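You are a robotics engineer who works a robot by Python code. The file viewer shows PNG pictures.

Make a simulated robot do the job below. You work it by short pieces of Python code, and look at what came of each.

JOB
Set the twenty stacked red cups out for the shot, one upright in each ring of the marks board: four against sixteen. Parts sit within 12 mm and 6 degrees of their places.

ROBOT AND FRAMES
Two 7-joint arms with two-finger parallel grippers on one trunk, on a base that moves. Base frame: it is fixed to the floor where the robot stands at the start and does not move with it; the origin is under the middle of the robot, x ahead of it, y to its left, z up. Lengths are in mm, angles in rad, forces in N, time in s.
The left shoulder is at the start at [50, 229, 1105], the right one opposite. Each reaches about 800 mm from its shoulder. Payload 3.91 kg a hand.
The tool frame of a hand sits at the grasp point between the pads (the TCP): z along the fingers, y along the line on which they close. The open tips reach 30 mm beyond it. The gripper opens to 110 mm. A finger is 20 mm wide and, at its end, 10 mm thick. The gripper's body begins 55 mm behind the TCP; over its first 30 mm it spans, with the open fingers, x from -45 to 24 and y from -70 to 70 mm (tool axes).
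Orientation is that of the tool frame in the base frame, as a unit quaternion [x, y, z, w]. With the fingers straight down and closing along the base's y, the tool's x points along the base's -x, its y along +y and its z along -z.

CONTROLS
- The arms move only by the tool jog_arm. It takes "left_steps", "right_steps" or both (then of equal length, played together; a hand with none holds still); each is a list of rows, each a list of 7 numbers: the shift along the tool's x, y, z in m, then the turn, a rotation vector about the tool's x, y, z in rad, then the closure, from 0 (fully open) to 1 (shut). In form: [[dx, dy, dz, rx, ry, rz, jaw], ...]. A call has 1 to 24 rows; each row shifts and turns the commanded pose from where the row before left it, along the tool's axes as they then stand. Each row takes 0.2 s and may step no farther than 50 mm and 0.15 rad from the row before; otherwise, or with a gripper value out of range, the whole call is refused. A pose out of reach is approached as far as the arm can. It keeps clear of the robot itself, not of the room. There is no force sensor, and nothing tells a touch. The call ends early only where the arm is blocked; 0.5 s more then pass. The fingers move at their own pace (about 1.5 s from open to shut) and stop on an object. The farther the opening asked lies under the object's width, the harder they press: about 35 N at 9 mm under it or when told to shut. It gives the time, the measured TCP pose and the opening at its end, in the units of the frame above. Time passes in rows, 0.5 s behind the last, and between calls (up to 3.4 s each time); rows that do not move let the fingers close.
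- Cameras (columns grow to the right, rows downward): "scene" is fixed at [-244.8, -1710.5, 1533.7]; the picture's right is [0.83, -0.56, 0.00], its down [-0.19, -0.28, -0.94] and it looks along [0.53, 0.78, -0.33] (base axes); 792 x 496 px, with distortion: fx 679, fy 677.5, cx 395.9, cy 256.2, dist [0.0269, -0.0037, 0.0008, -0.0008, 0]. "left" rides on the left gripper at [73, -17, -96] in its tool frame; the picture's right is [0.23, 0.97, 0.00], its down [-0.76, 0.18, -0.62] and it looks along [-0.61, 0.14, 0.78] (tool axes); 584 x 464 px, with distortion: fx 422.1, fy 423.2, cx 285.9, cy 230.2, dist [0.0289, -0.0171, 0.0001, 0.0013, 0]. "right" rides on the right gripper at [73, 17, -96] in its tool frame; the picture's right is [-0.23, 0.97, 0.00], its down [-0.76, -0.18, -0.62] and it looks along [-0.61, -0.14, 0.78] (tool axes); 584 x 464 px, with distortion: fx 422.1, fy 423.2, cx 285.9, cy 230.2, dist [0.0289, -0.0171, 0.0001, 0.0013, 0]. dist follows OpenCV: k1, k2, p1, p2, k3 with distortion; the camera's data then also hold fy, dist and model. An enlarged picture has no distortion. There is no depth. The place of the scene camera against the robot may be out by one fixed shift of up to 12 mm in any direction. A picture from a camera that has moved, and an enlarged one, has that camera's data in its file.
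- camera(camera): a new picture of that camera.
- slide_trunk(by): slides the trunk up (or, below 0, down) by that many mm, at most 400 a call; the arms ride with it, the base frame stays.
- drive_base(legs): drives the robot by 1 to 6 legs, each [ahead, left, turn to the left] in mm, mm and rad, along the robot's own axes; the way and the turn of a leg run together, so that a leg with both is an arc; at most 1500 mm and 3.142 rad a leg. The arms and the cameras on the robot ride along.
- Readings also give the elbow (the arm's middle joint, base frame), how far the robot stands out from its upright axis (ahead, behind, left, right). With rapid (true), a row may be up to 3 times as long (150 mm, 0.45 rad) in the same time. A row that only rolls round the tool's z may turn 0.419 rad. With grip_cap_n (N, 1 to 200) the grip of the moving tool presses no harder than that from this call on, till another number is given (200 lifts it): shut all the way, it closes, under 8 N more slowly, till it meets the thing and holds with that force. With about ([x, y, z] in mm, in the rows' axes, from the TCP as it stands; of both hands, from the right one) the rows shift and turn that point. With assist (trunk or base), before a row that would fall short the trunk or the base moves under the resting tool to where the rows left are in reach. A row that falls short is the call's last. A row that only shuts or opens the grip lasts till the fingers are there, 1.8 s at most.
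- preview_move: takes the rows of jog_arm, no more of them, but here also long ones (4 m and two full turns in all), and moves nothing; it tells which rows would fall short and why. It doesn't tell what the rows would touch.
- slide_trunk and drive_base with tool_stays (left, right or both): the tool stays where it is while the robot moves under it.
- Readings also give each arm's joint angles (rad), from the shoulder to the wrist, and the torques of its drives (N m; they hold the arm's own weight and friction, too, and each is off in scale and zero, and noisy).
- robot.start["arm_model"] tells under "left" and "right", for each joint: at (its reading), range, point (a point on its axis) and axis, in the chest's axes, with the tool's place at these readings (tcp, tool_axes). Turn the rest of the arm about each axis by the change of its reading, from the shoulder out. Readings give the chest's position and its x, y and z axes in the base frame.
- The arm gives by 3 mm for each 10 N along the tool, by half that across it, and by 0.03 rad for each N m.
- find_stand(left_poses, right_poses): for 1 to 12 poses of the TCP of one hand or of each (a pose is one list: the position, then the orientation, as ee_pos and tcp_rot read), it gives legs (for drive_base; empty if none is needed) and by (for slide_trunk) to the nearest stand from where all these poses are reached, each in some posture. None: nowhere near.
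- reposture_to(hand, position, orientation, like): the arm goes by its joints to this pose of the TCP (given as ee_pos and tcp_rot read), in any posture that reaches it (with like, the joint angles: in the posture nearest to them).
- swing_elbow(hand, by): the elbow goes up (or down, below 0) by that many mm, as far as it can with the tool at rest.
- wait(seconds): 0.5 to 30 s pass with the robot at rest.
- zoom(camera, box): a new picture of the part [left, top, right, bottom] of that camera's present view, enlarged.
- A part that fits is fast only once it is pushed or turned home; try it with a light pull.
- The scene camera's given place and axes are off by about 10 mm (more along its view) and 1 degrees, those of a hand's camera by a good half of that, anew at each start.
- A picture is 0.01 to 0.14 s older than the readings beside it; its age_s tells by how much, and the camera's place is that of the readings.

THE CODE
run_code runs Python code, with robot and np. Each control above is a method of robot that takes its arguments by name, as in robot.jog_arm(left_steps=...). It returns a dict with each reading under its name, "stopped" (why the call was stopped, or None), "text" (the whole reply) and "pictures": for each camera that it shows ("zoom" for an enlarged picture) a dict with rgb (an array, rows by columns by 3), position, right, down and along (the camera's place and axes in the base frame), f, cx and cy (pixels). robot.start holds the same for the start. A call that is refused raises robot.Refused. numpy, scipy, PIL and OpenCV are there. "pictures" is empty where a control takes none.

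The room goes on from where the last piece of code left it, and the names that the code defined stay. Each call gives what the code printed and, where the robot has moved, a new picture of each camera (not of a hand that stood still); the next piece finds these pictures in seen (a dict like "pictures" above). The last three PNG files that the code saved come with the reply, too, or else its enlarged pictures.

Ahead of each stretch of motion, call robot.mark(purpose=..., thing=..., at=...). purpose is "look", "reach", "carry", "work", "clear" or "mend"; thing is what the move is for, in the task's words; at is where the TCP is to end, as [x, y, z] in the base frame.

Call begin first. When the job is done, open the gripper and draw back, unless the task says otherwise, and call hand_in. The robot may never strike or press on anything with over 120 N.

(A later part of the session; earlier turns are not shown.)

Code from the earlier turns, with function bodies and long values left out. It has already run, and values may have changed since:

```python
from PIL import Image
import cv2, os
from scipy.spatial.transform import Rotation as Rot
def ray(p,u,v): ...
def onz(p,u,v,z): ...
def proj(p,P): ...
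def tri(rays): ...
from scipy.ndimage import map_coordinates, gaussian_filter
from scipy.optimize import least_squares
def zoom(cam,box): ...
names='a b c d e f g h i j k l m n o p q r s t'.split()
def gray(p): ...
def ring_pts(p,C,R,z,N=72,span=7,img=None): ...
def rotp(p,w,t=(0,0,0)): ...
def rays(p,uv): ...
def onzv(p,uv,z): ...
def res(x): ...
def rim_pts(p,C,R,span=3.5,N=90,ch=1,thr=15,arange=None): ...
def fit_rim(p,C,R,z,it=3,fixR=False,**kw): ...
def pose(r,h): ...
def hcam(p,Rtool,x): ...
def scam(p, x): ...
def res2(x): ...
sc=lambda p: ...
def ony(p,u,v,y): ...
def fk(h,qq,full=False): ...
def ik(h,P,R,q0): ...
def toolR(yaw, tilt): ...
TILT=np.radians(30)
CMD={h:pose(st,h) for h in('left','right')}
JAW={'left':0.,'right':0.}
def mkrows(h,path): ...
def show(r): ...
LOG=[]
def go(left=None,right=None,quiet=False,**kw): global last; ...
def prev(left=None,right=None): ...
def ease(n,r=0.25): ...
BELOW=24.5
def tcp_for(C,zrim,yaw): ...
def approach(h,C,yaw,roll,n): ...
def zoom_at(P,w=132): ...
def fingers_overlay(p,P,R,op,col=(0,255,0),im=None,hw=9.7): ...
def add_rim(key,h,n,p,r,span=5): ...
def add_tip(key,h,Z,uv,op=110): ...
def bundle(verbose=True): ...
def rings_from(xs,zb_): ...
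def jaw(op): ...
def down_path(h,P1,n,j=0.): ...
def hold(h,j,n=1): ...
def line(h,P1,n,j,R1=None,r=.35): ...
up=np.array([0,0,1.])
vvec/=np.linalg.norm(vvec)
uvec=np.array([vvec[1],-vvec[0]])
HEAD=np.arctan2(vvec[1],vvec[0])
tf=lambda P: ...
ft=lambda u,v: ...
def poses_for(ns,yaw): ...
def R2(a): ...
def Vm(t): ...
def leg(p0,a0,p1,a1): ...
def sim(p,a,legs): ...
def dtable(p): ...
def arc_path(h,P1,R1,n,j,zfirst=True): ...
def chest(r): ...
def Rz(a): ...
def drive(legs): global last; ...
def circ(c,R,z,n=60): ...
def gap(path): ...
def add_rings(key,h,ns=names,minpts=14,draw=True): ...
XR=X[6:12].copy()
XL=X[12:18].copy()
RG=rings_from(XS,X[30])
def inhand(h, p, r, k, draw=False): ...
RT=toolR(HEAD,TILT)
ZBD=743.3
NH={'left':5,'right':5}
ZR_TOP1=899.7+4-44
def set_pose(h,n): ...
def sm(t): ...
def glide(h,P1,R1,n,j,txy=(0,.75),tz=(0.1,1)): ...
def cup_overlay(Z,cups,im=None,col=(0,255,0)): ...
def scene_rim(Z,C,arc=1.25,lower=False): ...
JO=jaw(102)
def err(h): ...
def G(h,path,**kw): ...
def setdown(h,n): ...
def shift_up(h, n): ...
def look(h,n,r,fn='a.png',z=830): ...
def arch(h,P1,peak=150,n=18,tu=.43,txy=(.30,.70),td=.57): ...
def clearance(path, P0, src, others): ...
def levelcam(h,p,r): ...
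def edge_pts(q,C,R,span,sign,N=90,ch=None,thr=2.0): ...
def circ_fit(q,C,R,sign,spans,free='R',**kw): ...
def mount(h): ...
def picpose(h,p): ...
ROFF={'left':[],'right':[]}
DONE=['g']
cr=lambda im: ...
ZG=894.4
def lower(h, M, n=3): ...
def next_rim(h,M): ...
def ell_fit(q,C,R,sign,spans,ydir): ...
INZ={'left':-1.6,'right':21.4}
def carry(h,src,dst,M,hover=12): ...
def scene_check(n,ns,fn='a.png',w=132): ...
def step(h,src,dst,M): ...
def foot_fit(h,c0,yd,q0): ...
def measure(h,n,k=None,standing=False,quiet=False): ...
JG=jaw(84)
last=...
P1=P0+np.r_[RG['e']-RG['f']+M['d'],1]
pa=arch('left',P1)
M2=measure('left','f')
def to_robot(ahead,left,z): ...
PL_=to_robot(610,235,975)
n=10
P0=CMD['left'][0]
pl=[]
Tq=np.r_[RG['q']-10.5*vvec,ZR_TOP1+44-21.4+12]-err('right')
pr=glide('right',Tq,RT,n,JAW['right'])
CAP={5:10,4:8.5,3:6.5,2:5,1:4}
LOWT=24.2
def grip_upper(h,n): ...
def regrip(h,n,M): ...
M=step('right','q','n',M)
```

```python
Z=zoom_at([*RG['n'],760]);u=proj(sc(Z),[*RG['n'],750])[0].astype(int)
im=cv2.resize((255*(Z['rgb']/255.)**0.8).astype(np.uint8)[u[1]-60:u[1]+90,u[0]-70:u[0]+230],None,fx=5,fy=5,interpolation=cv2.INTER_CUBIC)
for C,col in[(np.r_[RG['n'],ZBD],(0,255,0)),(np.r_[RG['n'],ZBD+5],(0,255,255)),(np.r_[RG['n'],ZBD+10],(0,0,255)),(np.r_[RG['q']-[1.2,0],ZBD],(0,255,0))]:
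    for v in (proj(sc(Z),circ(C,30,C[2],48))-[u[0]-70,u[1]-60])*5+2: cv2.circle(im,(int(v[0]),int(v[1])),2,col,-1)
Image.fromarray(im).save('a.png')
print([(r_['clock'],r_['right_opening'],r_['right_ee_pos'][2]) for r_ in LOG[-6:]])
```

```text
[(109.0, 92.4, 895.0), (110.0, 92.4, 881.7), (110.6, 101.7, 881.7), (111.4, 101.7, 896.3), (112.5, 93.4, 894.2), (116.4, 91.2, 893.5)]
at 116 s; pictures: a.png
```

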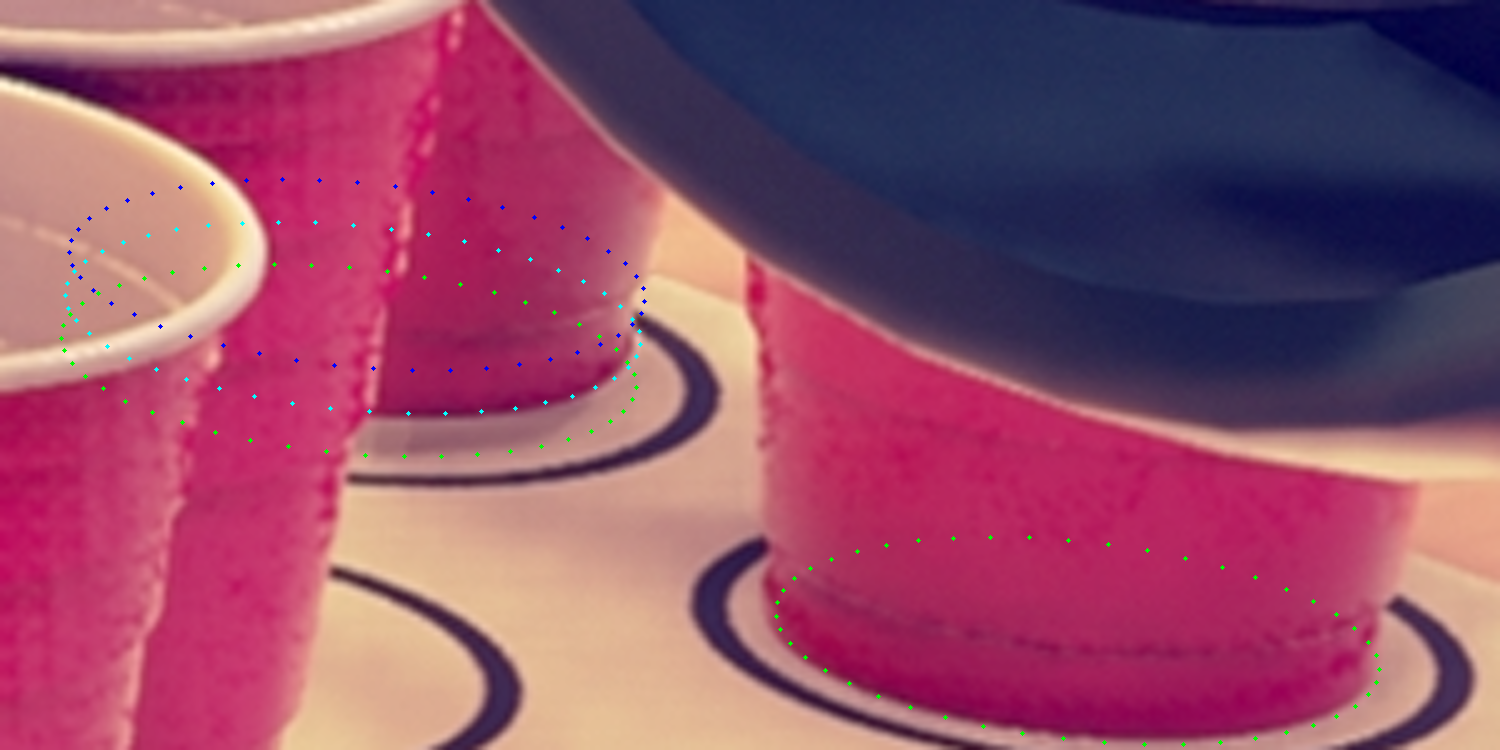

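```python
def settle(h):
    global last
    last=robot.wait(seconds=1.0);o=[last[h+'_opening']]
    for i in range(3):
        last=robot.wait(seconds=.5);o.append(last[h+'_opening'])
        if abs(o[-1]-o[-2])<.35: break
    print('   settled',o)
def grip_upper(h,n):
    k=NH[h]+1;M=measure(h,n,k=k,standing=True)
    z_read=ZR_TOP1+11*(k-1)-M['P'][2];z_rim=M['inh'][2];z_foot=z_read+(M['Rf'][0]/23.81-1)*(232-z_read)
    z=np.median([z_read,z_rim,z_foot]);low=z-11*(k-2)
    print('   rim to grip at',round(low,1),np.round(np.array([z_read,z_rim,z_foot])-11*(k-2),1))
    assert -27.5<low<-20 and abs(M['inf'][1])<3.4 and 5<M['inf'][0]<13 and M['ef']<.2
    dz=low+23.3 if abs(low+23.3)>1.2 else 0.
    dy=M['inf'][1] if abs(M['inf'][1])>1.5 else 0.
    INZ[h]=z-dz;Pn=CMD[h][0]+np.r_[-dy*uvec,dz];M['d']=M['d']+dy*uvec
    r=G(h,[(Pn,RT,JG)]*(3 if (dz or dy) else 1),grip_cap_n=CAP[NH[h]],quiet=True);settle(h)
    M2=measure(h,n,k=k,quiet=True)
    if M2['ef']<.15: M['d']=M2['d']
    M['Rg']=M2['Rf'];print('   flexed',M2['Rf'].round(2),'need',M2['d'].round(1))
    assert M2['Rf'][1]<M2['Rf'][0]-.2
    return M
def regrip(h,n,M):
    assert np.linalg.norm(M['d'])<5.5 and M['ef']<.2
    ez=M['P'][2]-CMD[h][0][2]
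    lower(h,M)
    robot.mark(purpose='reach',thing='the red cups above the one just set',at=[float(v) for v in tcp_for(RG[n],ZG-BELOW,HEAD)])
    k=NH[h];G(h,hold(h,JO),quiet=True);NH[h]-=1;DONE.append(n)
    P0,R=CMD[h];P1=P0+np.r_[vvec*(M['inf'][0]-9.2),0];P1[2]=ZR_TOP1+11+23.4-(ez+err(h)[2])/2
    G(h,line(h,P1,2,JO),quiet=True)
    return grip_upper(h,n)
def step(h,src,dst,M):
    M=regrip(h,src,M);carry(h,src,dst,M);M2=measure(h,dst);slip=(M2['Rf'][0]/M['Rg'][0]-1)*230
    print('   slip',round(slip,1));return M2
M['top'][2]=ZR_TOP1+33+5.5
M=step('right','n','i',M);Image.fromarray(M['im']).save('b.png');Z=scene_check('n',DONE)
```

```text
right n k=4 standing: need [ 1.8 -0.2] ro [ 0.9 -1.2](3) Rf [23.8  23.81] above rest 0.4 top [10.2  1.  -1.6] foot [9.8 1.4] fit 0.01 0.22 open 102.0
   rim to grip at -24.0 [-24.  -23.6 -24.1]
   settled [92.5, 92.1, 92.7, 92.6]
   flexed [23.82 23.42] need [ 0.7 -0.2]
right i k=3: need [-1.6  1.5] ro [ 1.2 -0.4](1) Rf [23.38 22.98] above rest 11.1 top [10.2 -1.1 -2. ] foot [10.  -0.3] fit 0.03 0.07 open 92.4
   slip -4.2
at 126 s; pictures: scene, right, b.png, a.png
```

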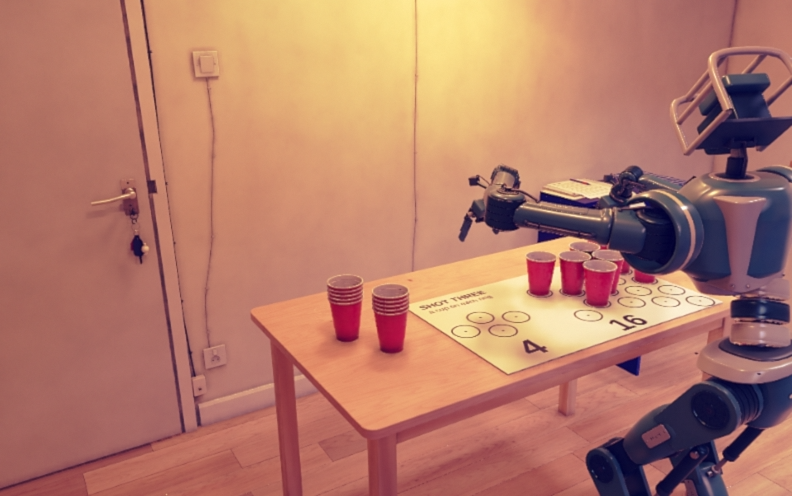

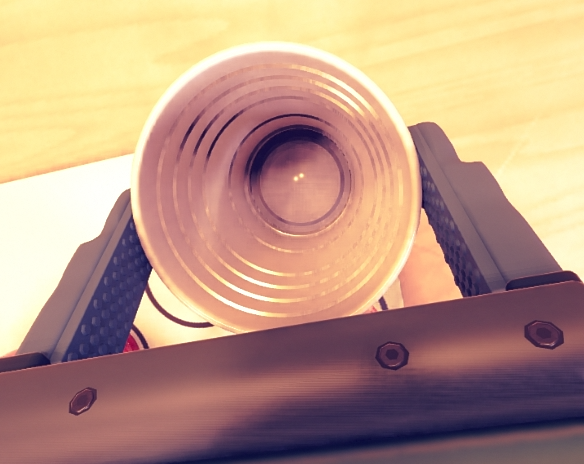

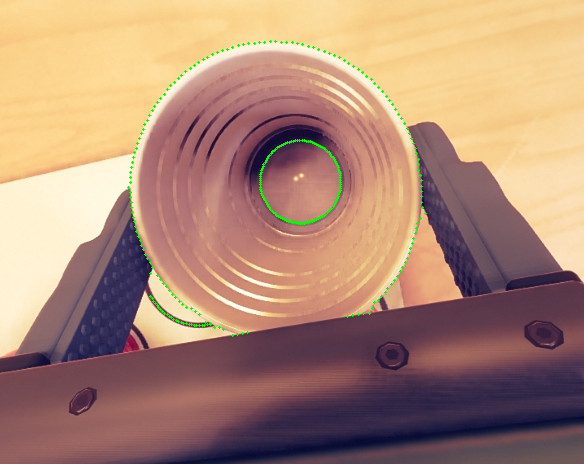

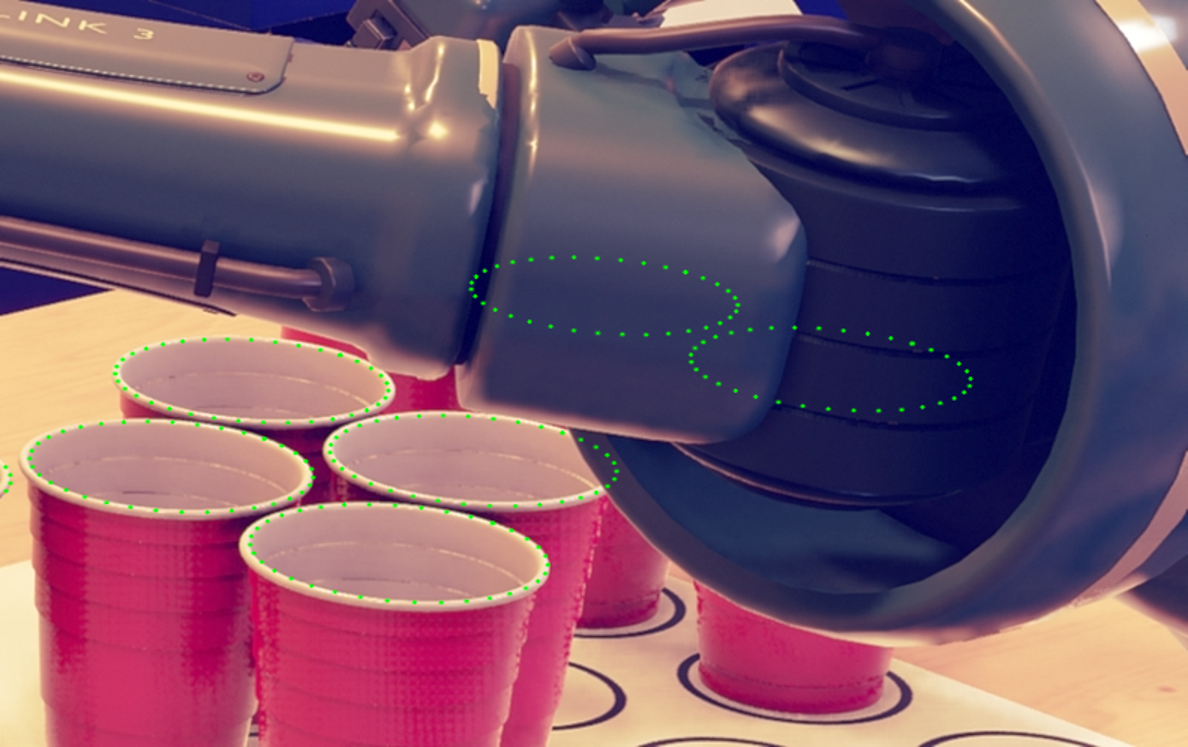

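```python
print([(r_['clock'],r_['right_opening'],r_['right_ee_pos'][2]) for r_ in LOG[-6:]])
for i in range(5):
    Mx=measure('right','i',quiet=True);print(last['clock'],last['right_opening'],Mx['Rf'].round(2),Mx['inf'].round(1),Mx['inh'].round(1))
    if i<4: last=robot.wait(seconds=.5)
Za=zoom('right',[370,90,500,260]);Zb=zoom('right',[80,150,210,320]);Zc=zoom('right',[120,250,440,370])
g8=lambda Z:(255*(Z['rgb']/255.)**0.7).astype(np.uint8)
Image.fromarray(np.hstack([g8(Zb),g8(Za),g8(Zc)])).save('a.png')
```

```text
[(116.4, 91.2, 893.5), (117.3, 91.2, 890.3), (117.8, 102.0, 888.2), (118.6, 102.0, 894.9), (119.8, 93.2, 895.0), (126.3, 92.4, 894.5)]
126.3 92.4 [23.37 22.99] [  10.    -0.3 -116. ] [10.2 -1.1 -2. ]
126.8 92.3 [23.37 22.94] [  10.    -0.3 -116. ] [10.2 -1.1 -2. ]
Traceback (most recent call last):
  File "code38", line 27, in measure
    xt,et,pt=ell_fit(q,[*(0.5*(xf[:2]+c0[:2])),c0[2]],46.2,0,(2,1.6),yd);Ct=np.r_[xt[:2],c0[2]]
             ~~~~~~~^^^^^^^^^^^^^^^^^^^^^^^^^^^^^^^^^^^^^^^^^^^^^^^^^^^^
  File "code34", line 4, in ell_fit
    pts=edge_pts(q,np.r_[x[:2],C[2]],(x[2]+x[3])/2,span,sign,N=180);Q=onzv(q,pts,C[2])[:,:2]
                                                                      ~~~~^^^^^^^^^^^^
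  File "code4", line 43, in onzv
    d=rays(p,uv);o=np.array(p['position']);return o+d*((z-o[2])/d[:,2])[:,None]
  File "code4", line 39, in rays
    xy=cv2.undistortPoints(uv[:,None,:],K,np.array(p['dist'],float))[:,0]
       ~~~~~~~~~~~~~~~~~~~^^^^^^^^^^^^^^^^^^^^^^^^^^^^^^^^^^^^^^^^^^
cv2.error: OpenCV(4.12.0) /io/opencv/modules/core/src/matrix_transform.cpp:181: error: (-215:Assertion failed) _src.dims() <= 2 && esz <= 32 in function 'transpose'
at 127 s; pictures: scene, 174_zoom.png, 177_zoom.png, 180_zoom.png
```

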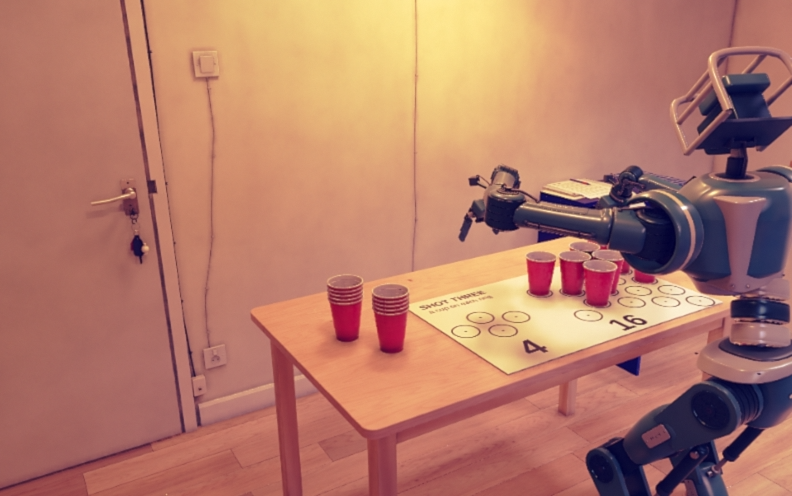

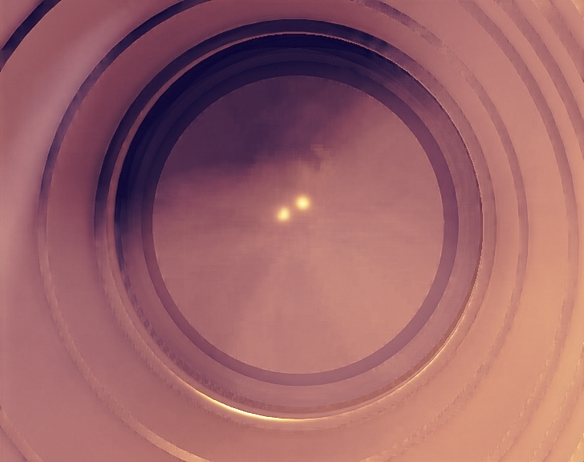

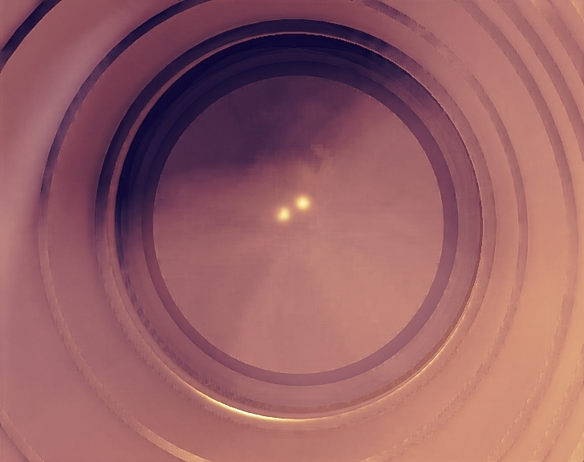

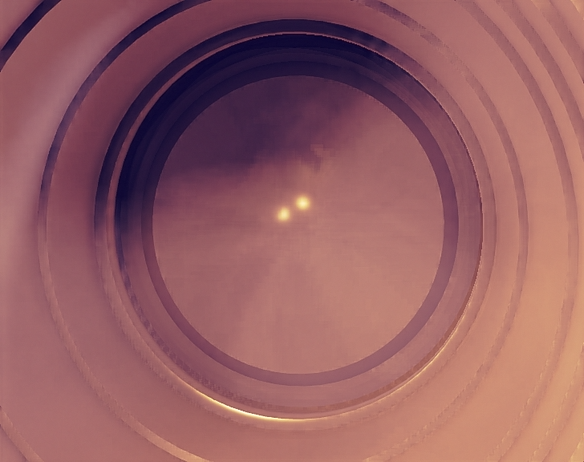

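```python
def measure(h,n,k=None,standing=False,quiet=False):
    k=NH[h] if k is None else k
    p=robot.camera(camera=h)['pictures'][h];P,R=picpose(h,p);q=hcam(p,R,XR if h=='right' else XL)
    Lv=R@toolR(0,TILT).T;yd=Lv[:2,1]/np.linalg.norm(Lv[:2,1]);c0=P+Lv@np.array([9.5,0,INZ[h]]);Pm=(P+pose(last,h)[0])/2
    if standing: c0[2]=ZR_TOP1+11*(k-1)+P[2]-Pm[2]
    Cf=c0-[0,0,114];xf,ef,pf=foot_fit(h,Cf,yd,q)
    dzf=(1-23.79/xf[2])*(q['position'][2]-Cf[2])   # height of the foot over the assumed one, from its size
    Ct=np.r_[xf[:2],c0[2]];et=9;pt=np.zeros((0,2))
    try:
        if standing: Ct,Rt,pt,et=circ_fit(q,[*xf[:2],c0[2]],46.8,0,(1.8,1,.8),free='z')
    except Exception as e: pass
    g=gaussian_filter(gray(p),0.7);offs=[];im=p['rgb'].copy()
    for m in names:
        if m in DONE: continue
        pts=ring_pts(q,RG[m],RG['R'],743.0,img=g,span=7,N=120)
        if len(pts)<18: continue
        gi=map_coordinates(g,[pts[:,1],pts[:,0]],order=1);pts=pts[gi<0.62*np.percentile(g,90)]
        if len(pts)<18: continue
        Q=onzv(q,pts,743.0)[:,:2]
        f=least_squares(lambda x:np.r_[np.hypot(*(Q-x).T)-RG['R'],.05*(x-RG[m])],RG[m],loss='cauchy',f_scale=.3);ok=np.abs(f.fun[:-2])<.5
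        if ok.sum()<18 or ok.mean()<.7 or np.linalg.norm(f.x-RG[m])>5: continue
        offs.append(Q[ok]-RG[m]);pf=np.r_[pf,pts[ok]]
    dP=(P-Pm)[:2]
    prior=(np.mean(ROFF[h][-8:],0) if ROFF[h] else np.zeros(2))+dP
    if offs:
        Q=np.concatenate(offs);ro=least_squares(lambda x:np.r_[np.hypot(*(Q-x).T)-RG['R'],1.5*(x-prior)],prior).x;ROFF[h].append(ro-dP)
    else: ro=prior
    for u in np.r_[pf,pt]: cv2.circle(im,(int(round(u[0])),int(round(u[1]))),1,(0,255,0),-1)
    inh=Lv.T@(Ct-P);inf=Lv.T@(np.r_[xf[:2],Cf[2]]-P)
    M=dict(P=Pm,d=RG[n]+ro-xf[:2],im=im,inh=inh,inf=inf,top=np.r_[Ct[:2],Pm[2]+inh[2]+(0 if standing else dzf)],nr=len(offs),Rf=xf[2:],ef=ef,dzf=dzf)
    if not quiet: print(f'{h} {n} k={k}{" standing" if standing else ""}: need {M["d"].round(1)} ro {(ro-dP).round(1)}({len(offs)}) Rf {xf[2:].round(2)} dzf {dzf:.1f} above rest {M["top"][2]-ZR_TOP1-11*(k-1):.1f} top {inh.round(1)} foot {inf[:2].round(1)} fit {ef:.2f} {et:.2f} open {last[h+"_opening"]} P {Pm.round(1)}')
    return M
h='right';n='i'
M=measure(h,n);ez=M['P'][2]-CMD[h][0][2];M['top'][2]-=0.8
lower(h,M,2);Ma=measure(h,n)
robot.mark(purpose='reach',thing='the red cups above the one just set',at=[float(v) for v in tcp_for(RG[n],ZG-BELOW,HEAD)])
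G(h,hold(h,JO),quiet=True);Mb=measure(h,n,k=3,standing=True);NH[h]-=1;DONE.append(n)
```

```text
right i k=3: need [-1.3  1.5] ro [ 1.1 -0.3](1) Rf [23.36 22.98] dzf -4.4 above rest 7.1 top [10.  -0.8 -2. ] foot [10.  -0.3] fit 0.02 9.00 open 92.4 P [1553.2 -277.7  895.2]
right i k=3: need [-0.3 -1.4] ro [ 0.9 -1.5](1) Rf [23.38 22.99] dzf -4.3 above rest 2.5 top [10.1 -0.5 -2. ] foot [ 9.9 -0.3] fit 0.03 9.00 open 92.2 P [1552.1 -276.1  890.4]
right i k=3 standing: need [ 1.3 -0.9] ro [ 1.5 -0.7](1) Rf [23.71 23.59] dzf -0.8 above rest -1.1 top [10.3 -0.1 -7.3] foot [10.  0.] fit 0.02 0.11 open 102.5 P [1551.1 -275.9  888. ]
at 129 s; pictures: scene, right, 183_zoom.png, 186_zoom.png, 189_zoom.png
```

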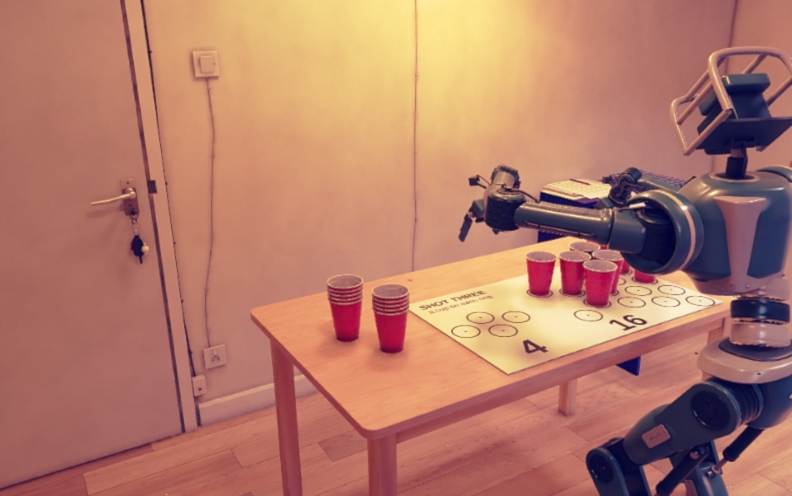

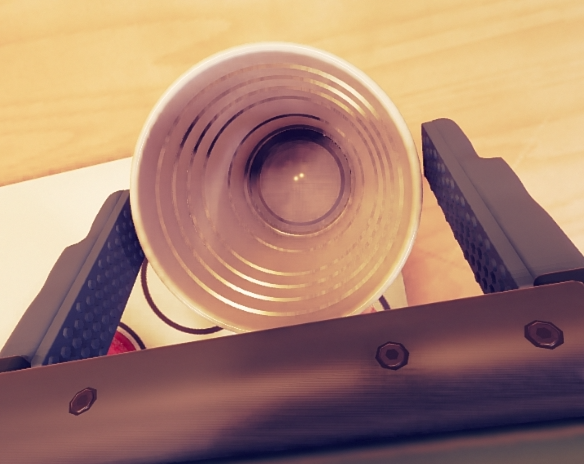

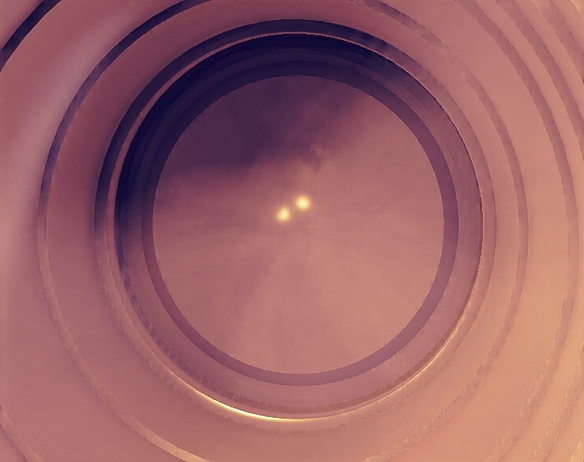

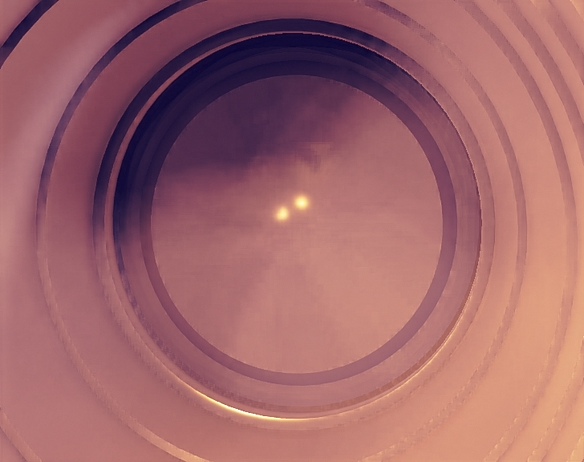

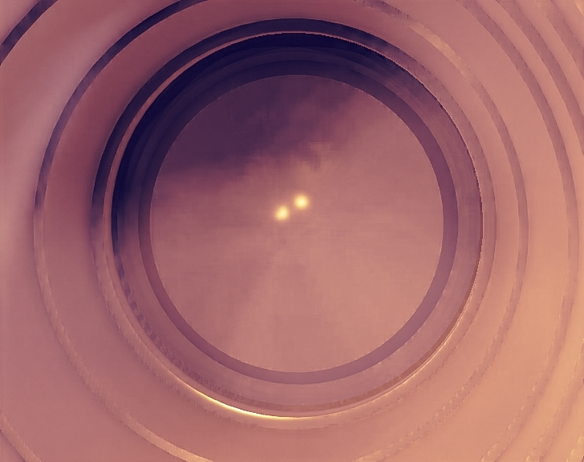

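```python
P0=CMD[h][0];P1=P0+np.r_[0.8*vvec-0.4*uvec,5.4]
G(h,line(h,P1,2,JO)+[(P1,RT,JO)],quiet=True)
def grip_upper(h,n,want=23.0):
    k=NH[h]+1;M=measure(h,n,k=k,standing=True)
    z_read=ZR_TOP1+11*(k-1)-M['P'][2];z_rim=M['inh'][2];z_foot=z_read+M['dzf']
    z=np.median([z_read,z_rim,z_foot]);low=z-11*(k-2)
    print('   rim to grip at',round(low,1),np.round(np.array([z_read,z_rim,z_foot])-11*(k-2),1))
    assert -27.5<low<-20 and abs(M['inf'][1])<3.4 and 5<M['inf'][0]<13 and M['ef']<.2
    dz=low+want if abs(low+want)>0.9 else 0.
    dy=M['inf'][1]+.35;dy=dy if abs(dy)>0.6 else 0.
    INZ[h]=z-dz;Pn=CMD[h][0]+np.r_[-dy*uvec,dz];M['d']=M['d']+dy*uvec
    r=G(h,[(Pn,RT,JG)]*(3 if (dz or dy) else 1),grip_cap_n=CAP[NH[h]],quiet=True);settle(h)
    M2=measure(h,n,k=k)
    if M2['ef']<.15: M['d']=M2['d'];INZ[h]+=M2['dzf']+0.4
    M['Rg']=M2['Rf'];M['dzf']=-0.4
    assert M2['Rf'][1]<M2['Rf'][0]-.2
    return M
M=grip_upper(h,n)
P0=CMD[h][0].copy()
robot.mark(purpose='carry',thing='red cups to a ring of the sixteen',at=[float(v) for v in tcp_for(RG['h'],ZG-11-BELOW,HEAD)])
G(h,[(P0+z*up,RT,JG) for z in(1.5,5,11,20)],quiet=True);M2=measure(h,n)
```

```text
right i k=3 standing: need [ 0.4 -1.3] ro [ 0.8 -0.4](1) Rf [23.84 23.84] dzf 0.5 above rest 0.7 top [  9.3  -0.7 -12.3] foot [ 9.  -0.3] fit 0.02 0.06 open 102.5 P [1551.1 -274.1  894.7]
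   rim to grip at -23.5 [-24.  -23.3 -23.5]
   settled [93.2, 93.2]
right i k=3: need [ 0.5 -1.3] ro [ 0.8 -0.3](1) Rf [23.77 23.66] dzf -0.2 above rest 0.3 top [  9.4  -0.5 -12.5] foot [ 9.2 -0.1] fit 0.03 9.00 open 93.2 P [1551.2 -274.2  894.6]
Traceback (most recent call last):
  File "code50", line 18, in <module>
    M=grip_upper(h,n)
  File "code50", line 16, in grip_upper
    assert M2['Rf'][1]<M2['Rf'][0]-.2
           ^^^^^^^^^^^^^^^^^^^^^^^^^^
AssertionError
at 132 s; pictures: scene, right, 193_zoom.png, 198_zoom.png
```

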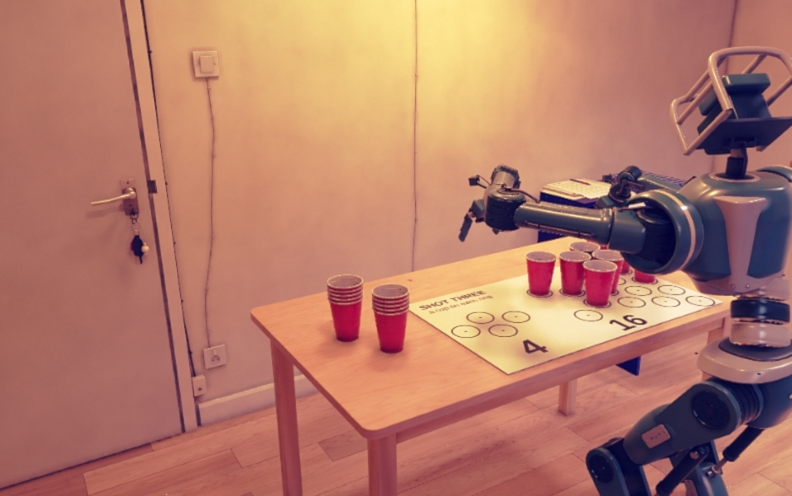

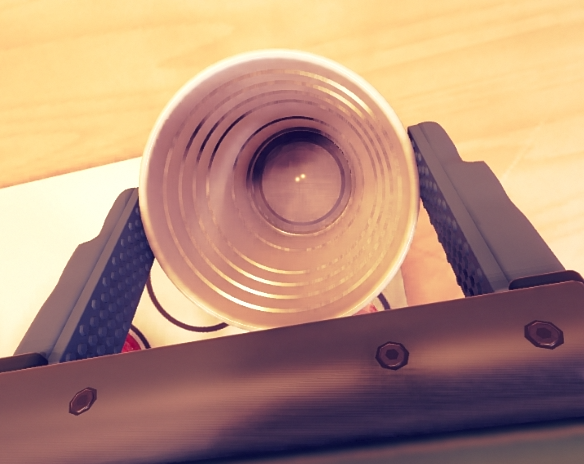

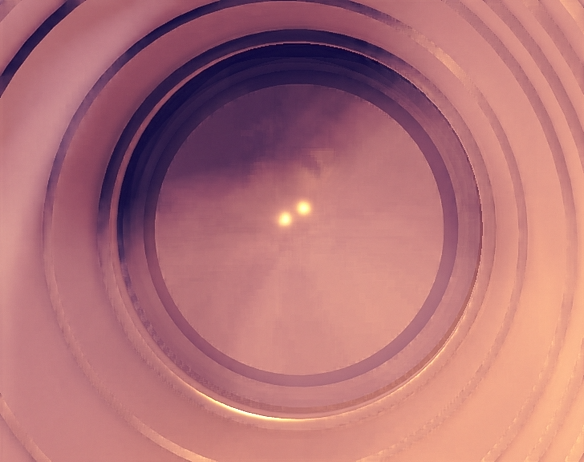

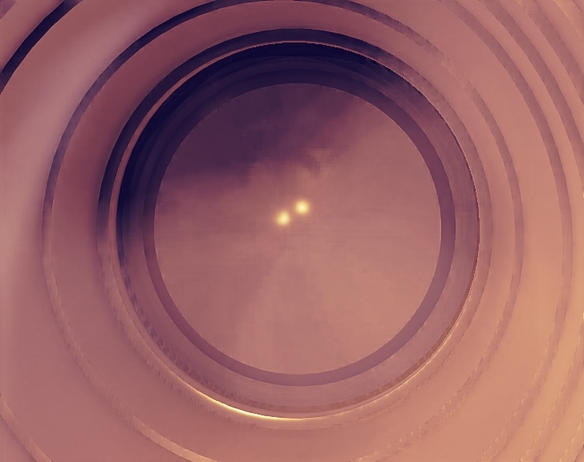

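```python
r=G(h,hold(h,JG),grip_cap_n=7,quiet=True);print(r['clock'],r['right_opening']);settle(h);M=measure(h,n,k=3)
```

```text
132.7 92.0
   settled [90.8, 90.8]
right i k=3: need [ 0.5 -1.3] ro [ 0.8 -0.3](1) Rf [23.76 22.98] dzf -0.3 above rest 0.5 top [  9.4  -0.5 -12.3] foot [ 9.2 -0.2] fit 0.02 9.00 open 90.8 P [1551.2 -274.2  894.8]
at 134 s; pictures: scene, 204_zoom.png
```

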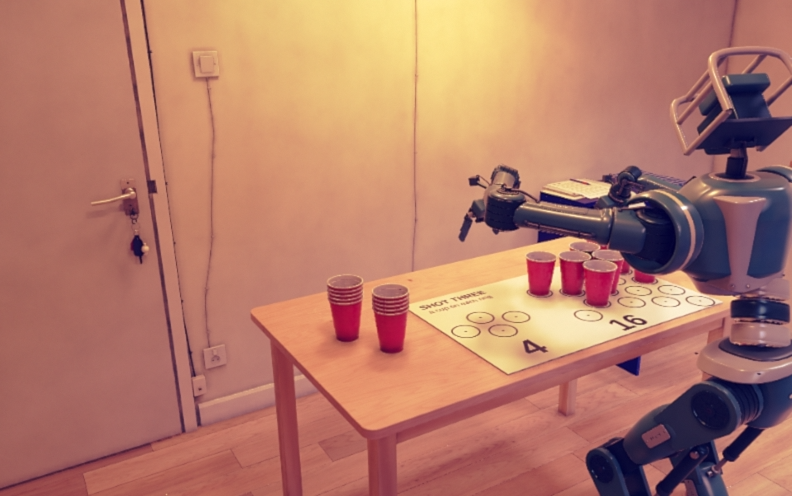

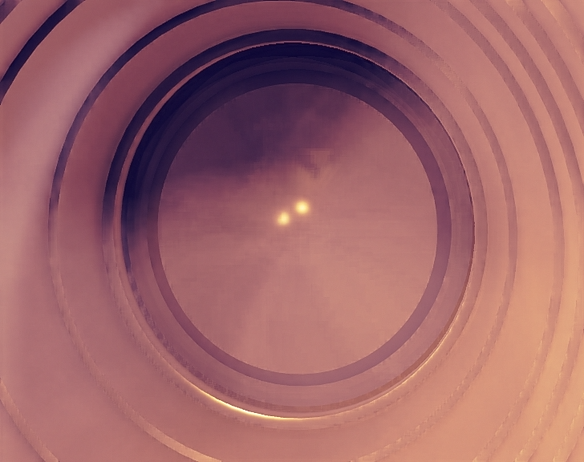

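```python
P0=CMD[h][0].copy();Pa=P0+np.r_[RG['h']-RG['i']+M['d'],1];pa=arch(h,Pa)
robot.mark(purpose='carry',thing='red cups to a ring of the sixteen',at=[float(v) for v in tcp_for(RG['h'],ZG-11-BELOW,HEAD)])
G(h,[(P0+2*up,RT,JG)]+pa[:3],quiet=True);M2=measure(h,n)
assert M2['dzf']>-1.8
G(h,pa[3:]+pa[-1:],quiet=True);M=measure(h,'h');Image.fromarray(M['im']).save('b.png')
```

```text
right i k=2: need [ 1.8 -0.9] ro [ 1.  -0.5](0) Rf [23.76 22.97] dzf -0.3 above rest 57.1 top [  9.4  -0.6 -12.3] foot [ 9.2 -0.2] fit 0.03 9.00 open 90.7 P [1550.1 -274.9  940.3]
right h k=2: need [ 0.9 -0.1] ro [ 1.  -0.5](0) Rf [23.74 22.8 ] dzf -0.6 above rest 11.1 top [  9.4  -0.5 -12.3] foot [ 9.2 -0.2] fit 0.03 9.00 open 90.3 P [1461.5 -320.1  894.7]
at 139 s; pictures: scene, right, b.png
```

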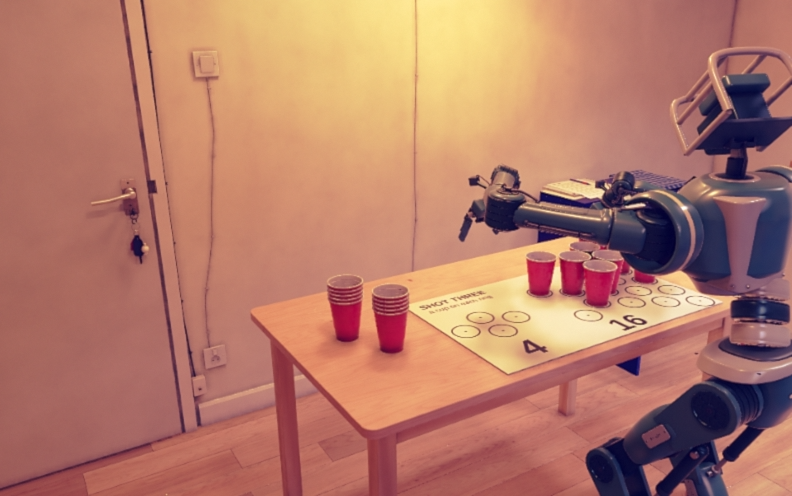

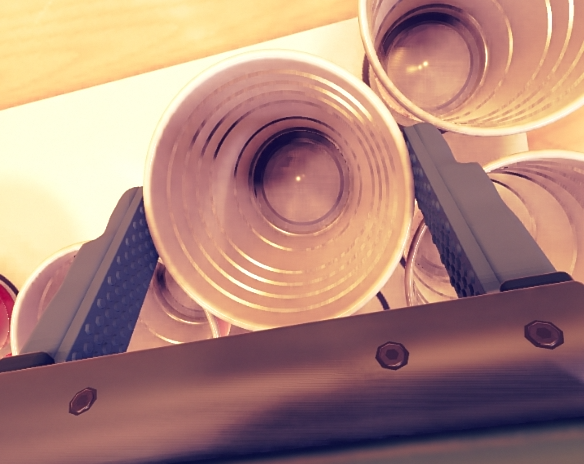

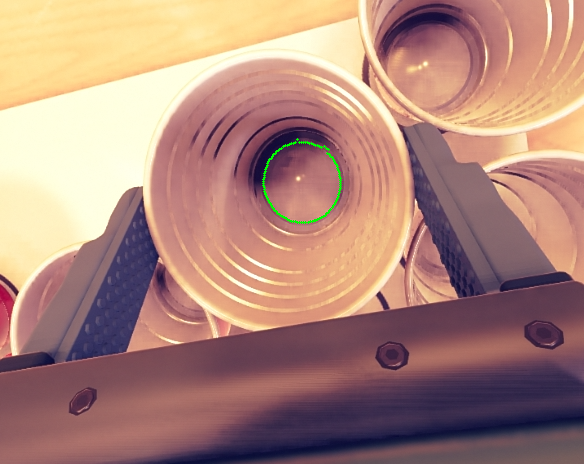

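```python
CAPS={'left':{5:12,4:11,3:8,2:5.5,1:4},'right':{5:12,4:11,3:9,2:7,1:5.5}};JO=jaw(101.3)
def settle(h):
    global last
    last=robot.wait(seconds=.8);o=[last[h+'_opening']]
    for i in range(3):
        last=robot.wait(seconds=.5);o.append(last[h+'_opening'])
        if abs(o[-1]-o[-2])<.45: break
    print('   settled',o);return o[-1]
def grip_upper(h,n,want=23.0):
    k=NH[h]+1;M=measure(h,n,k=k,standing=True)
    z_read=ZR_TOP1+11*(k-1)-M['P'][2];z_rim=M['inh'][2];z_foot=z_read+M['dzf']
    z=np.median([z_read,z_rim,z_foot]);low=z-11*(k-2)
    print('   rim to grip at',round(low,1),np.round(np.array([z_read,z_rim,z_foot])-11*(k-2),1))
    assert -27.5<low<-20 and abs(M['inf'][1])<3.4 and 5<M['inf'][0]<13 and M['ef']<.2
    dz=low+want if abs(low+want)>1.0 else 0.
    dy=M['inf'][1]+.3;dy=dy if abs(dy)>0.9 else 0.
    INZ[h]=z-dz;Pn=CMD[h][0]+np.r_[-dy*uvec,dz];M['d']=M['d']+dy*uvec;cap=CAPS[h][NH[h]]
    G(h,[(Pn,RT,JG)]*(3 if (dz or dy) else 1),grip_cap_n=cap,quiet=True)
    for i in range(3):
        if settle(h)<(90.6 if NH[h]==1 else 91.7): break
        cap+=1.3;G(h,hold(h,JG),grip_cap_n=cap,quiet=True)
    M2=measure(h,n,k=k)
    if M2['ef']<.15: M['d']=M2['d'];INZ[h]+=M2['dzf']+0.3
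    low=INZ[h]-11*(k-2);print('   gripped at',round(low,1),'cap',cap)
    assert M2['Rf'][1]<M2['Rf'][0]-.45 and -25.5<low<-21.3
    return M
def regrip(h,n,M):
    assert np.linalg.norm(M['d'])<5.5 and M['ef']<.2 and M['dzf']>-5
    ez=M['P'][2]-CMD[h][0][2]
    lower(h,M)
    robot.mark(purpose='reach',thing='the red cups above the one just set',at=[float(v) for v in tcp_for(RG[n],ZG-BELOW,HEAD)])
    k=NH[h];G(h,hold(h,JO),quiet=True);NH[h]-=1;DONE.append(n)
    P0,R=CMD[h];P1=P0+np.r_[vvec*(M['inf'][0]-9.2)+uvec*(-.5 if h=='right' else .5),0];P1[2]=ZR_TOP1+11+23.0-(ez+err(h)[2])/2
    G(h,line(h,P1,2,JO)+[(P1,RT,JO)],quiet=True)
    return grip_upper(h,n)
def carry(h,src,dst,M,hover=12):
    P0=CMD[h][0];P1=P0+np.r_[RG[dst]-RG[src]+M['d'],-11+hover]
    robot.mark(purpose='carry',thing='red cups to a ring of the '+('four' if dst in 'abcd' else 'sixteen'),at=[float(v) for v in tcp_for(RG[dst],ZG-11-BELOW,HEAD)])
    dist=np.linalg.norm(RG[dst]-RG[src])
    pa=arch(h,P1) if dist<120 else arch(h,P1,n=21,tu=.37,txy=(.28,.72),td=.63)
    return G(h,[(P0+1.5*up,RT,JG)]+pa+pa[-1:],quiet=True)
def step(h,src,dst,M):
    M=regrip(h,src,M);carry(h,src,dst,M);return measure(h,dst)
M=step('right','h','m',M);Image.fromarray(M['im']).save('b.png');Z=scene_check('m',DONE,w=160)
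```

```text
right h k=2 standing: need [-0.4  0.6] ro [ 1.  -0.5](0) Rf [23.83 23.88] dzf 0.4 above rest 1.4 top [  9.2  -1.8 -22.7] foot [ 8.7 -1.4] fit 0.03 0.10 open 101.3 P [1461.4 -320.5  894.8]
   rim to grip at -23.7 [-24.1 -22.7 -23.7]
   settled [88.6, 88.7]
right h k=2: need [-1.7  0.1] ro [ 1.  -0.5](0) Rf [24.05 24.03] dzf 2.8 above rest 3.1 top [  9.1  -1.7 -23.7] foot [ 8.6 -1.5] fit 0.16 9.00 open 88.7 P [1462.8 -320.   894.7]
   gripped at -23.7 cap 5.5
Traceback (most recent call last):
  File "code53", line 44, in <module>
    M=step('right','h','m',M);Image.fromarray(M['im']).save('b.png');Z=scene_check('m',DONE,w=160)
  File "code53", line 43, in step
    M=regrip(h,src,M);carry(h,src,dst,M);return measure(h,dst)
  File "code53", line 35, in regrip
    return grip_upper(h,n)
  File "code53", line 25, in grip_upper
    assert M2['Rf'][1]<M2['Rf'][0]-.45 and -25.5<low<-21.3
           ^^^^^^^^^^^^^^^^^^^^^^^^^^^^^^^^^^^^^^^^^^^^^^^
AssertionError
at 144 s; pictures: scene, 217_zoom.png, 222_zoom.png
```

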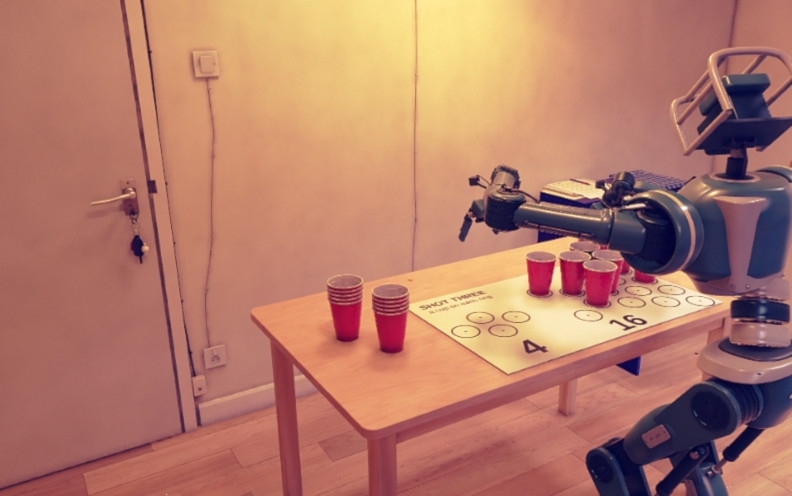

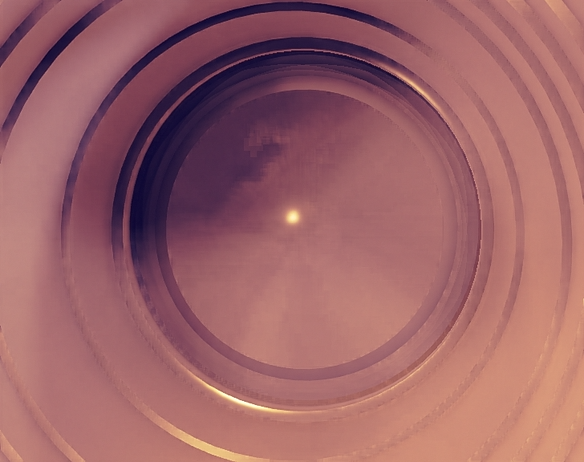

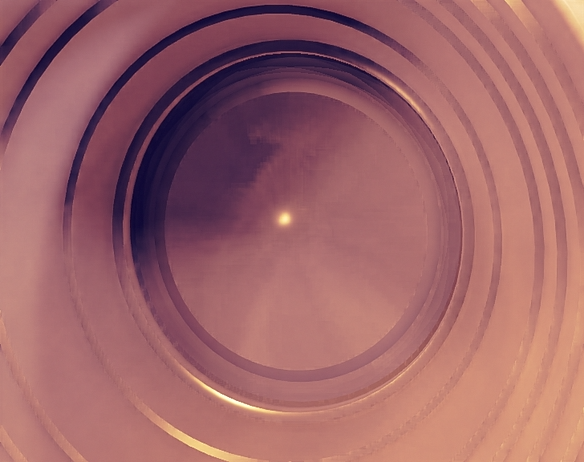

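```python
def foot_fit(h,c0,yd,q0):
    u=proj(q0,c0)[0];Zh=zoom(h,[max(u[0]-80,0),max(u[1]-64,0),u[0]+80,u[1]+64]);P,R=picpose(h,Zh);q=hcam(Zh,R,XR if h=='right' else XL)
    g=gaussian_filter(np.log(Zh['rgb'].astype(float).mean(2)+8),1.2);xd=np.array([yd[1],-yd[0]]);H,W=g.shape
    gy,gx=np.gradient(g);A=np.linspace(0,2*np.pi,120,endpoint=False);ca,sa=np.cos(A)[:,None],np.sin(A)[:,None]
    def ell(x,dr=0): return np.c_[x[:2]+(x[2]+dr)*ca*xd+(x[3]+dr)*sa*yd,np.full(len(A),c0[2])]
    def gr(uv):
        nrm=uv-uv.mean(-2,keepdims=True);nrm/=np.linalg.norm(nrm,axis=-1,keepdims=True);ix=[uv[...,1].ravel(),uv[...,0].ravel()]
        return np.minimum(np.abs(map_coordinates(gx,ix,order=1).reshape(uv.shape[:-1])*nrm[...,0]+map_coordinates(gy,ix,order=1).reshape(uv.shape[:-1])*nrm[...,1]),.02)
    op=last[h+'_opening'];fl=max(0,(93.7-op)/93.7);best=(-9,None)
    J=np.stack([proj(q,c0+[1,0,0])[0]-proj(q,c0)[0],proj(q,c0+[0,1,0])[0]-proj(q,c0)[0]]);D=np.mgrid[-4.5:4.6:.25,-4.5:4.6:.25].reshape(2,-1).T;sh=(D@J)[:,None,:]
    for Rr in np.arange(23.2,24.21,.2):
        for ff in {0.,round(fl/2,3),round(fl,3)}:
            x=np.array([c0[0],c0[1],Rr,Rr*(1-ff)])
            sc_=gr(proj(q,ell(x))[None]+sh).mean(1)-.7*gr(proj(q,ell(x,-1.0))[None]+sh).mean(1)-.7*gr(proj(q,ell(x,-1.9))[None]+sh).mean(1);k=sc_.argmax()
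            if sc_[k]>best[0]: x[:2]+=D[k];best=(sc_[k],x)
    x=best[1]
    for span in(.6,.45):
        dr=np.linspace(-span,span,25);UV=np.stack([proj(q,ell(x,d)) for d in dr],1)
        v=map_coordinates(g,[UV[...,1].ravel(),UV[...,0].ravel()],order=3,prefilter=False).reshape(len(A),-1);d=np.abs(np.gradient(v,axis=1))/(dr[1]-dr[0]);k=d.argmax(1)
        ok=(k>0)&(k<24)&(d.max(1)>.05);Q=onzv(q,UV[np.arange(len(A)),k][ok],c0[2])[:,:2]
        f=least_squares(lambda x:(np.hypot((Q-x[:2])@xd/x[2],(Q-x[:2])@yd/x[3])-1)*23.6,x,loss='cauchy',f_scale=.08);x=f.x
    return x,np.median(np.abs(f.fun))+(0 if ok.sum()>60 else 1),proj(q0,np.c_[Q,np.full(len(Q),c0[2])])
M=measure('right','h',k=2)
assert M['ef']<.1 and M['Rf'][1]<M['Rf'][0]-.8
INZ['right']+=M['dzf']+.3;print(INZ)
carry('right','h','m',M);M=measure('right','m');Image.fromarray(M['im']).save('b.png');Z=scene_check('m',DONE,w=160)
```

```text
right h k=2: need [-0.4 -0. ] ro [ 1.  -0.5](0) Rf [23.78 22.54] dzf -0.1 above rest 0.2 top [  9.1  -0.3 -23.7] foot [ 8.6 -0.2] fit 0.02 9.00 open 88.7 P [1462.8 -320.   894.7]
{'left': -22.8, 'right': np.float64(-23.51315227844055)}
right m k=1: need [0.5 0.5] ro [ 1.  -0.5](0) Rf [23.77 22.51] dzf -0.2 above rest 11.0 top [  9.1  -0.4 -23.5] foot [ 8.8 -0.2] fit 0.02 9.00 open 88.7 P [1455.8 -420.1  894.4]
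at 148 s; pictures: scene, right, b.png, a.png
```

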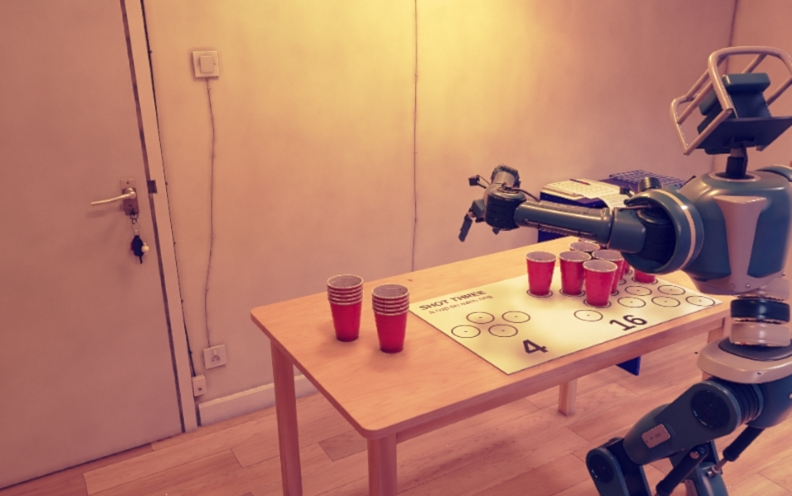

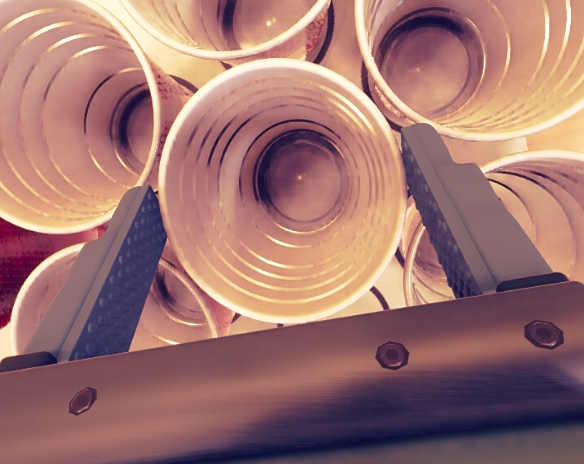

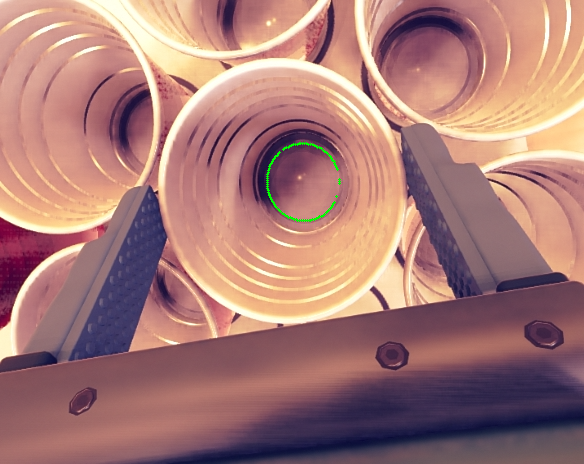

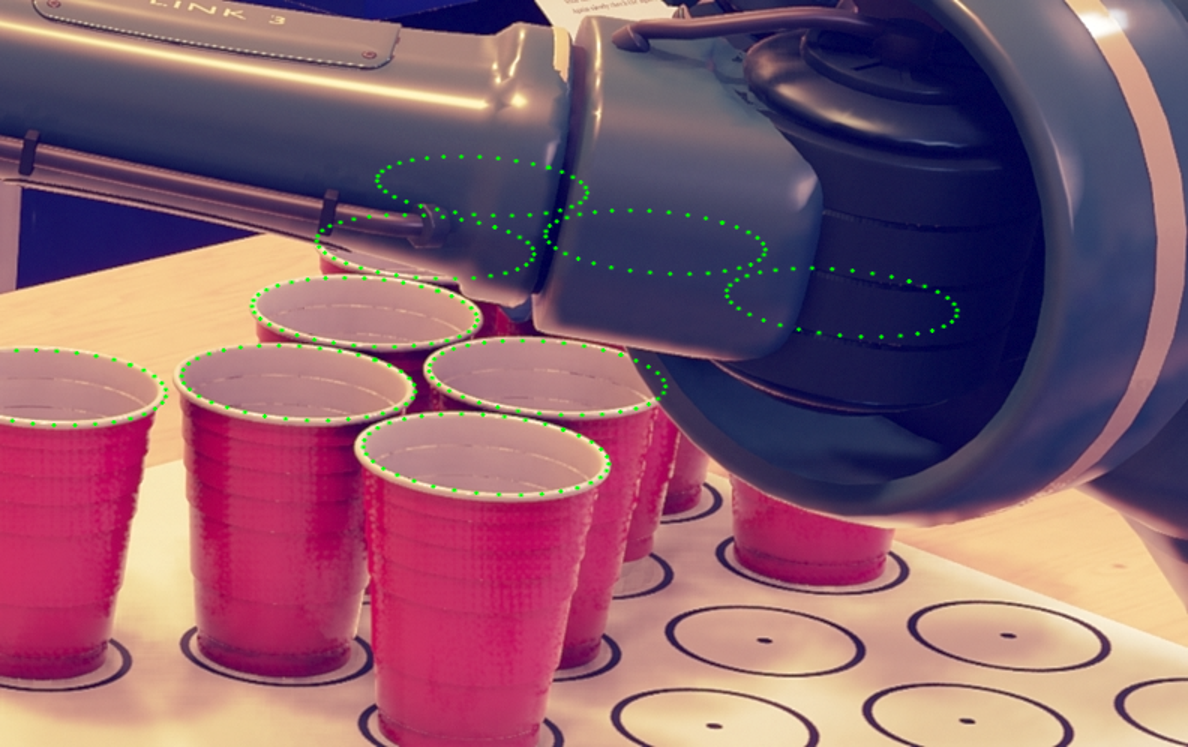

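```python
h='right'
lower(h,M)
P0=CMD[h][0].copy();P1=P0+np.r_[-25*uvec,88]
robot.mark(purpose='clear',thing='red cup in its ring',at=[float(v) for v in P1])
G(h,hold(h,JO),quiet=True);NH[h]=0;DONE.append('m')
def withdraw(h,P1,n,R1=None,t0=.3):
    P0,R0_=CMD[h];w=np.zeros(3) if R1 is None else Rot.from_matrix(R1@R0_.T).as_rotvec();out=[]
    for t in (np.arange(n)+1)/n:
        a=sm((t-t0)/(1-t0));z=P0[2]+(P1[2]-P0[2])*sm(t/min(1,6/n))
        out.append((np.r_[P0[:2]+(P1-P0)[:2]*a,z],Rot.from_rotvec(w*a).as_matrix()@R0_,JO if z-P0[2]<30 else 0.))
    return out
r=G(h,withdraw(h,P1,6))
def hand_check(h,ns):
    p=robot.camera(camera=h)['pictures'][h];P,R=picpose(h,p);q=hcam(p,R,XR if h=='right' else XL);im=p['rgb'].copy()
    ro=np.mean(ROFF[h][-8:],0)
    for m in ns:
        for u in proj(q,circ(RG[m]+ro,45.5,ZR_TOP1,40)):
            if abs(u).max()<2000: cv2.circle(im,(int(round(u[0])),int(round(u[1]))),1,(0,255,0),-1)
    return im
Image.fromarray(hand_check(h,DONE)).resize((1168,928),Image.BICUBIC).save('a.png')
```

```text
left [ 999.9 -300.7  975.8] err [-1.7 -1.2  0.8] [-0.002 -0.002 -0.001] open 109.9 q [1.728, 0.771, -1.684, 1.539, -1.831, 1.194, 0.82] elb [790.5, -620.2, 1138.4]
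right [1431.6 -417.4  970.7] err [-2.1 -0.  -2.8] [ 0.005 -0.002 -0.003] open 109.9 q [1.131, 0.752, -0.915, 1.97, -2.218, 1.723, 0.951] elb [1648.3, -671.7, 1013.9]
t 151.0 stopped None base [1208.5, -922.0, 1.52] chest [1205.9, -920.9, 1103.3] [0.049, 0.9988, 0.0]
at 151 s; pictures: scene, right, a.png
```

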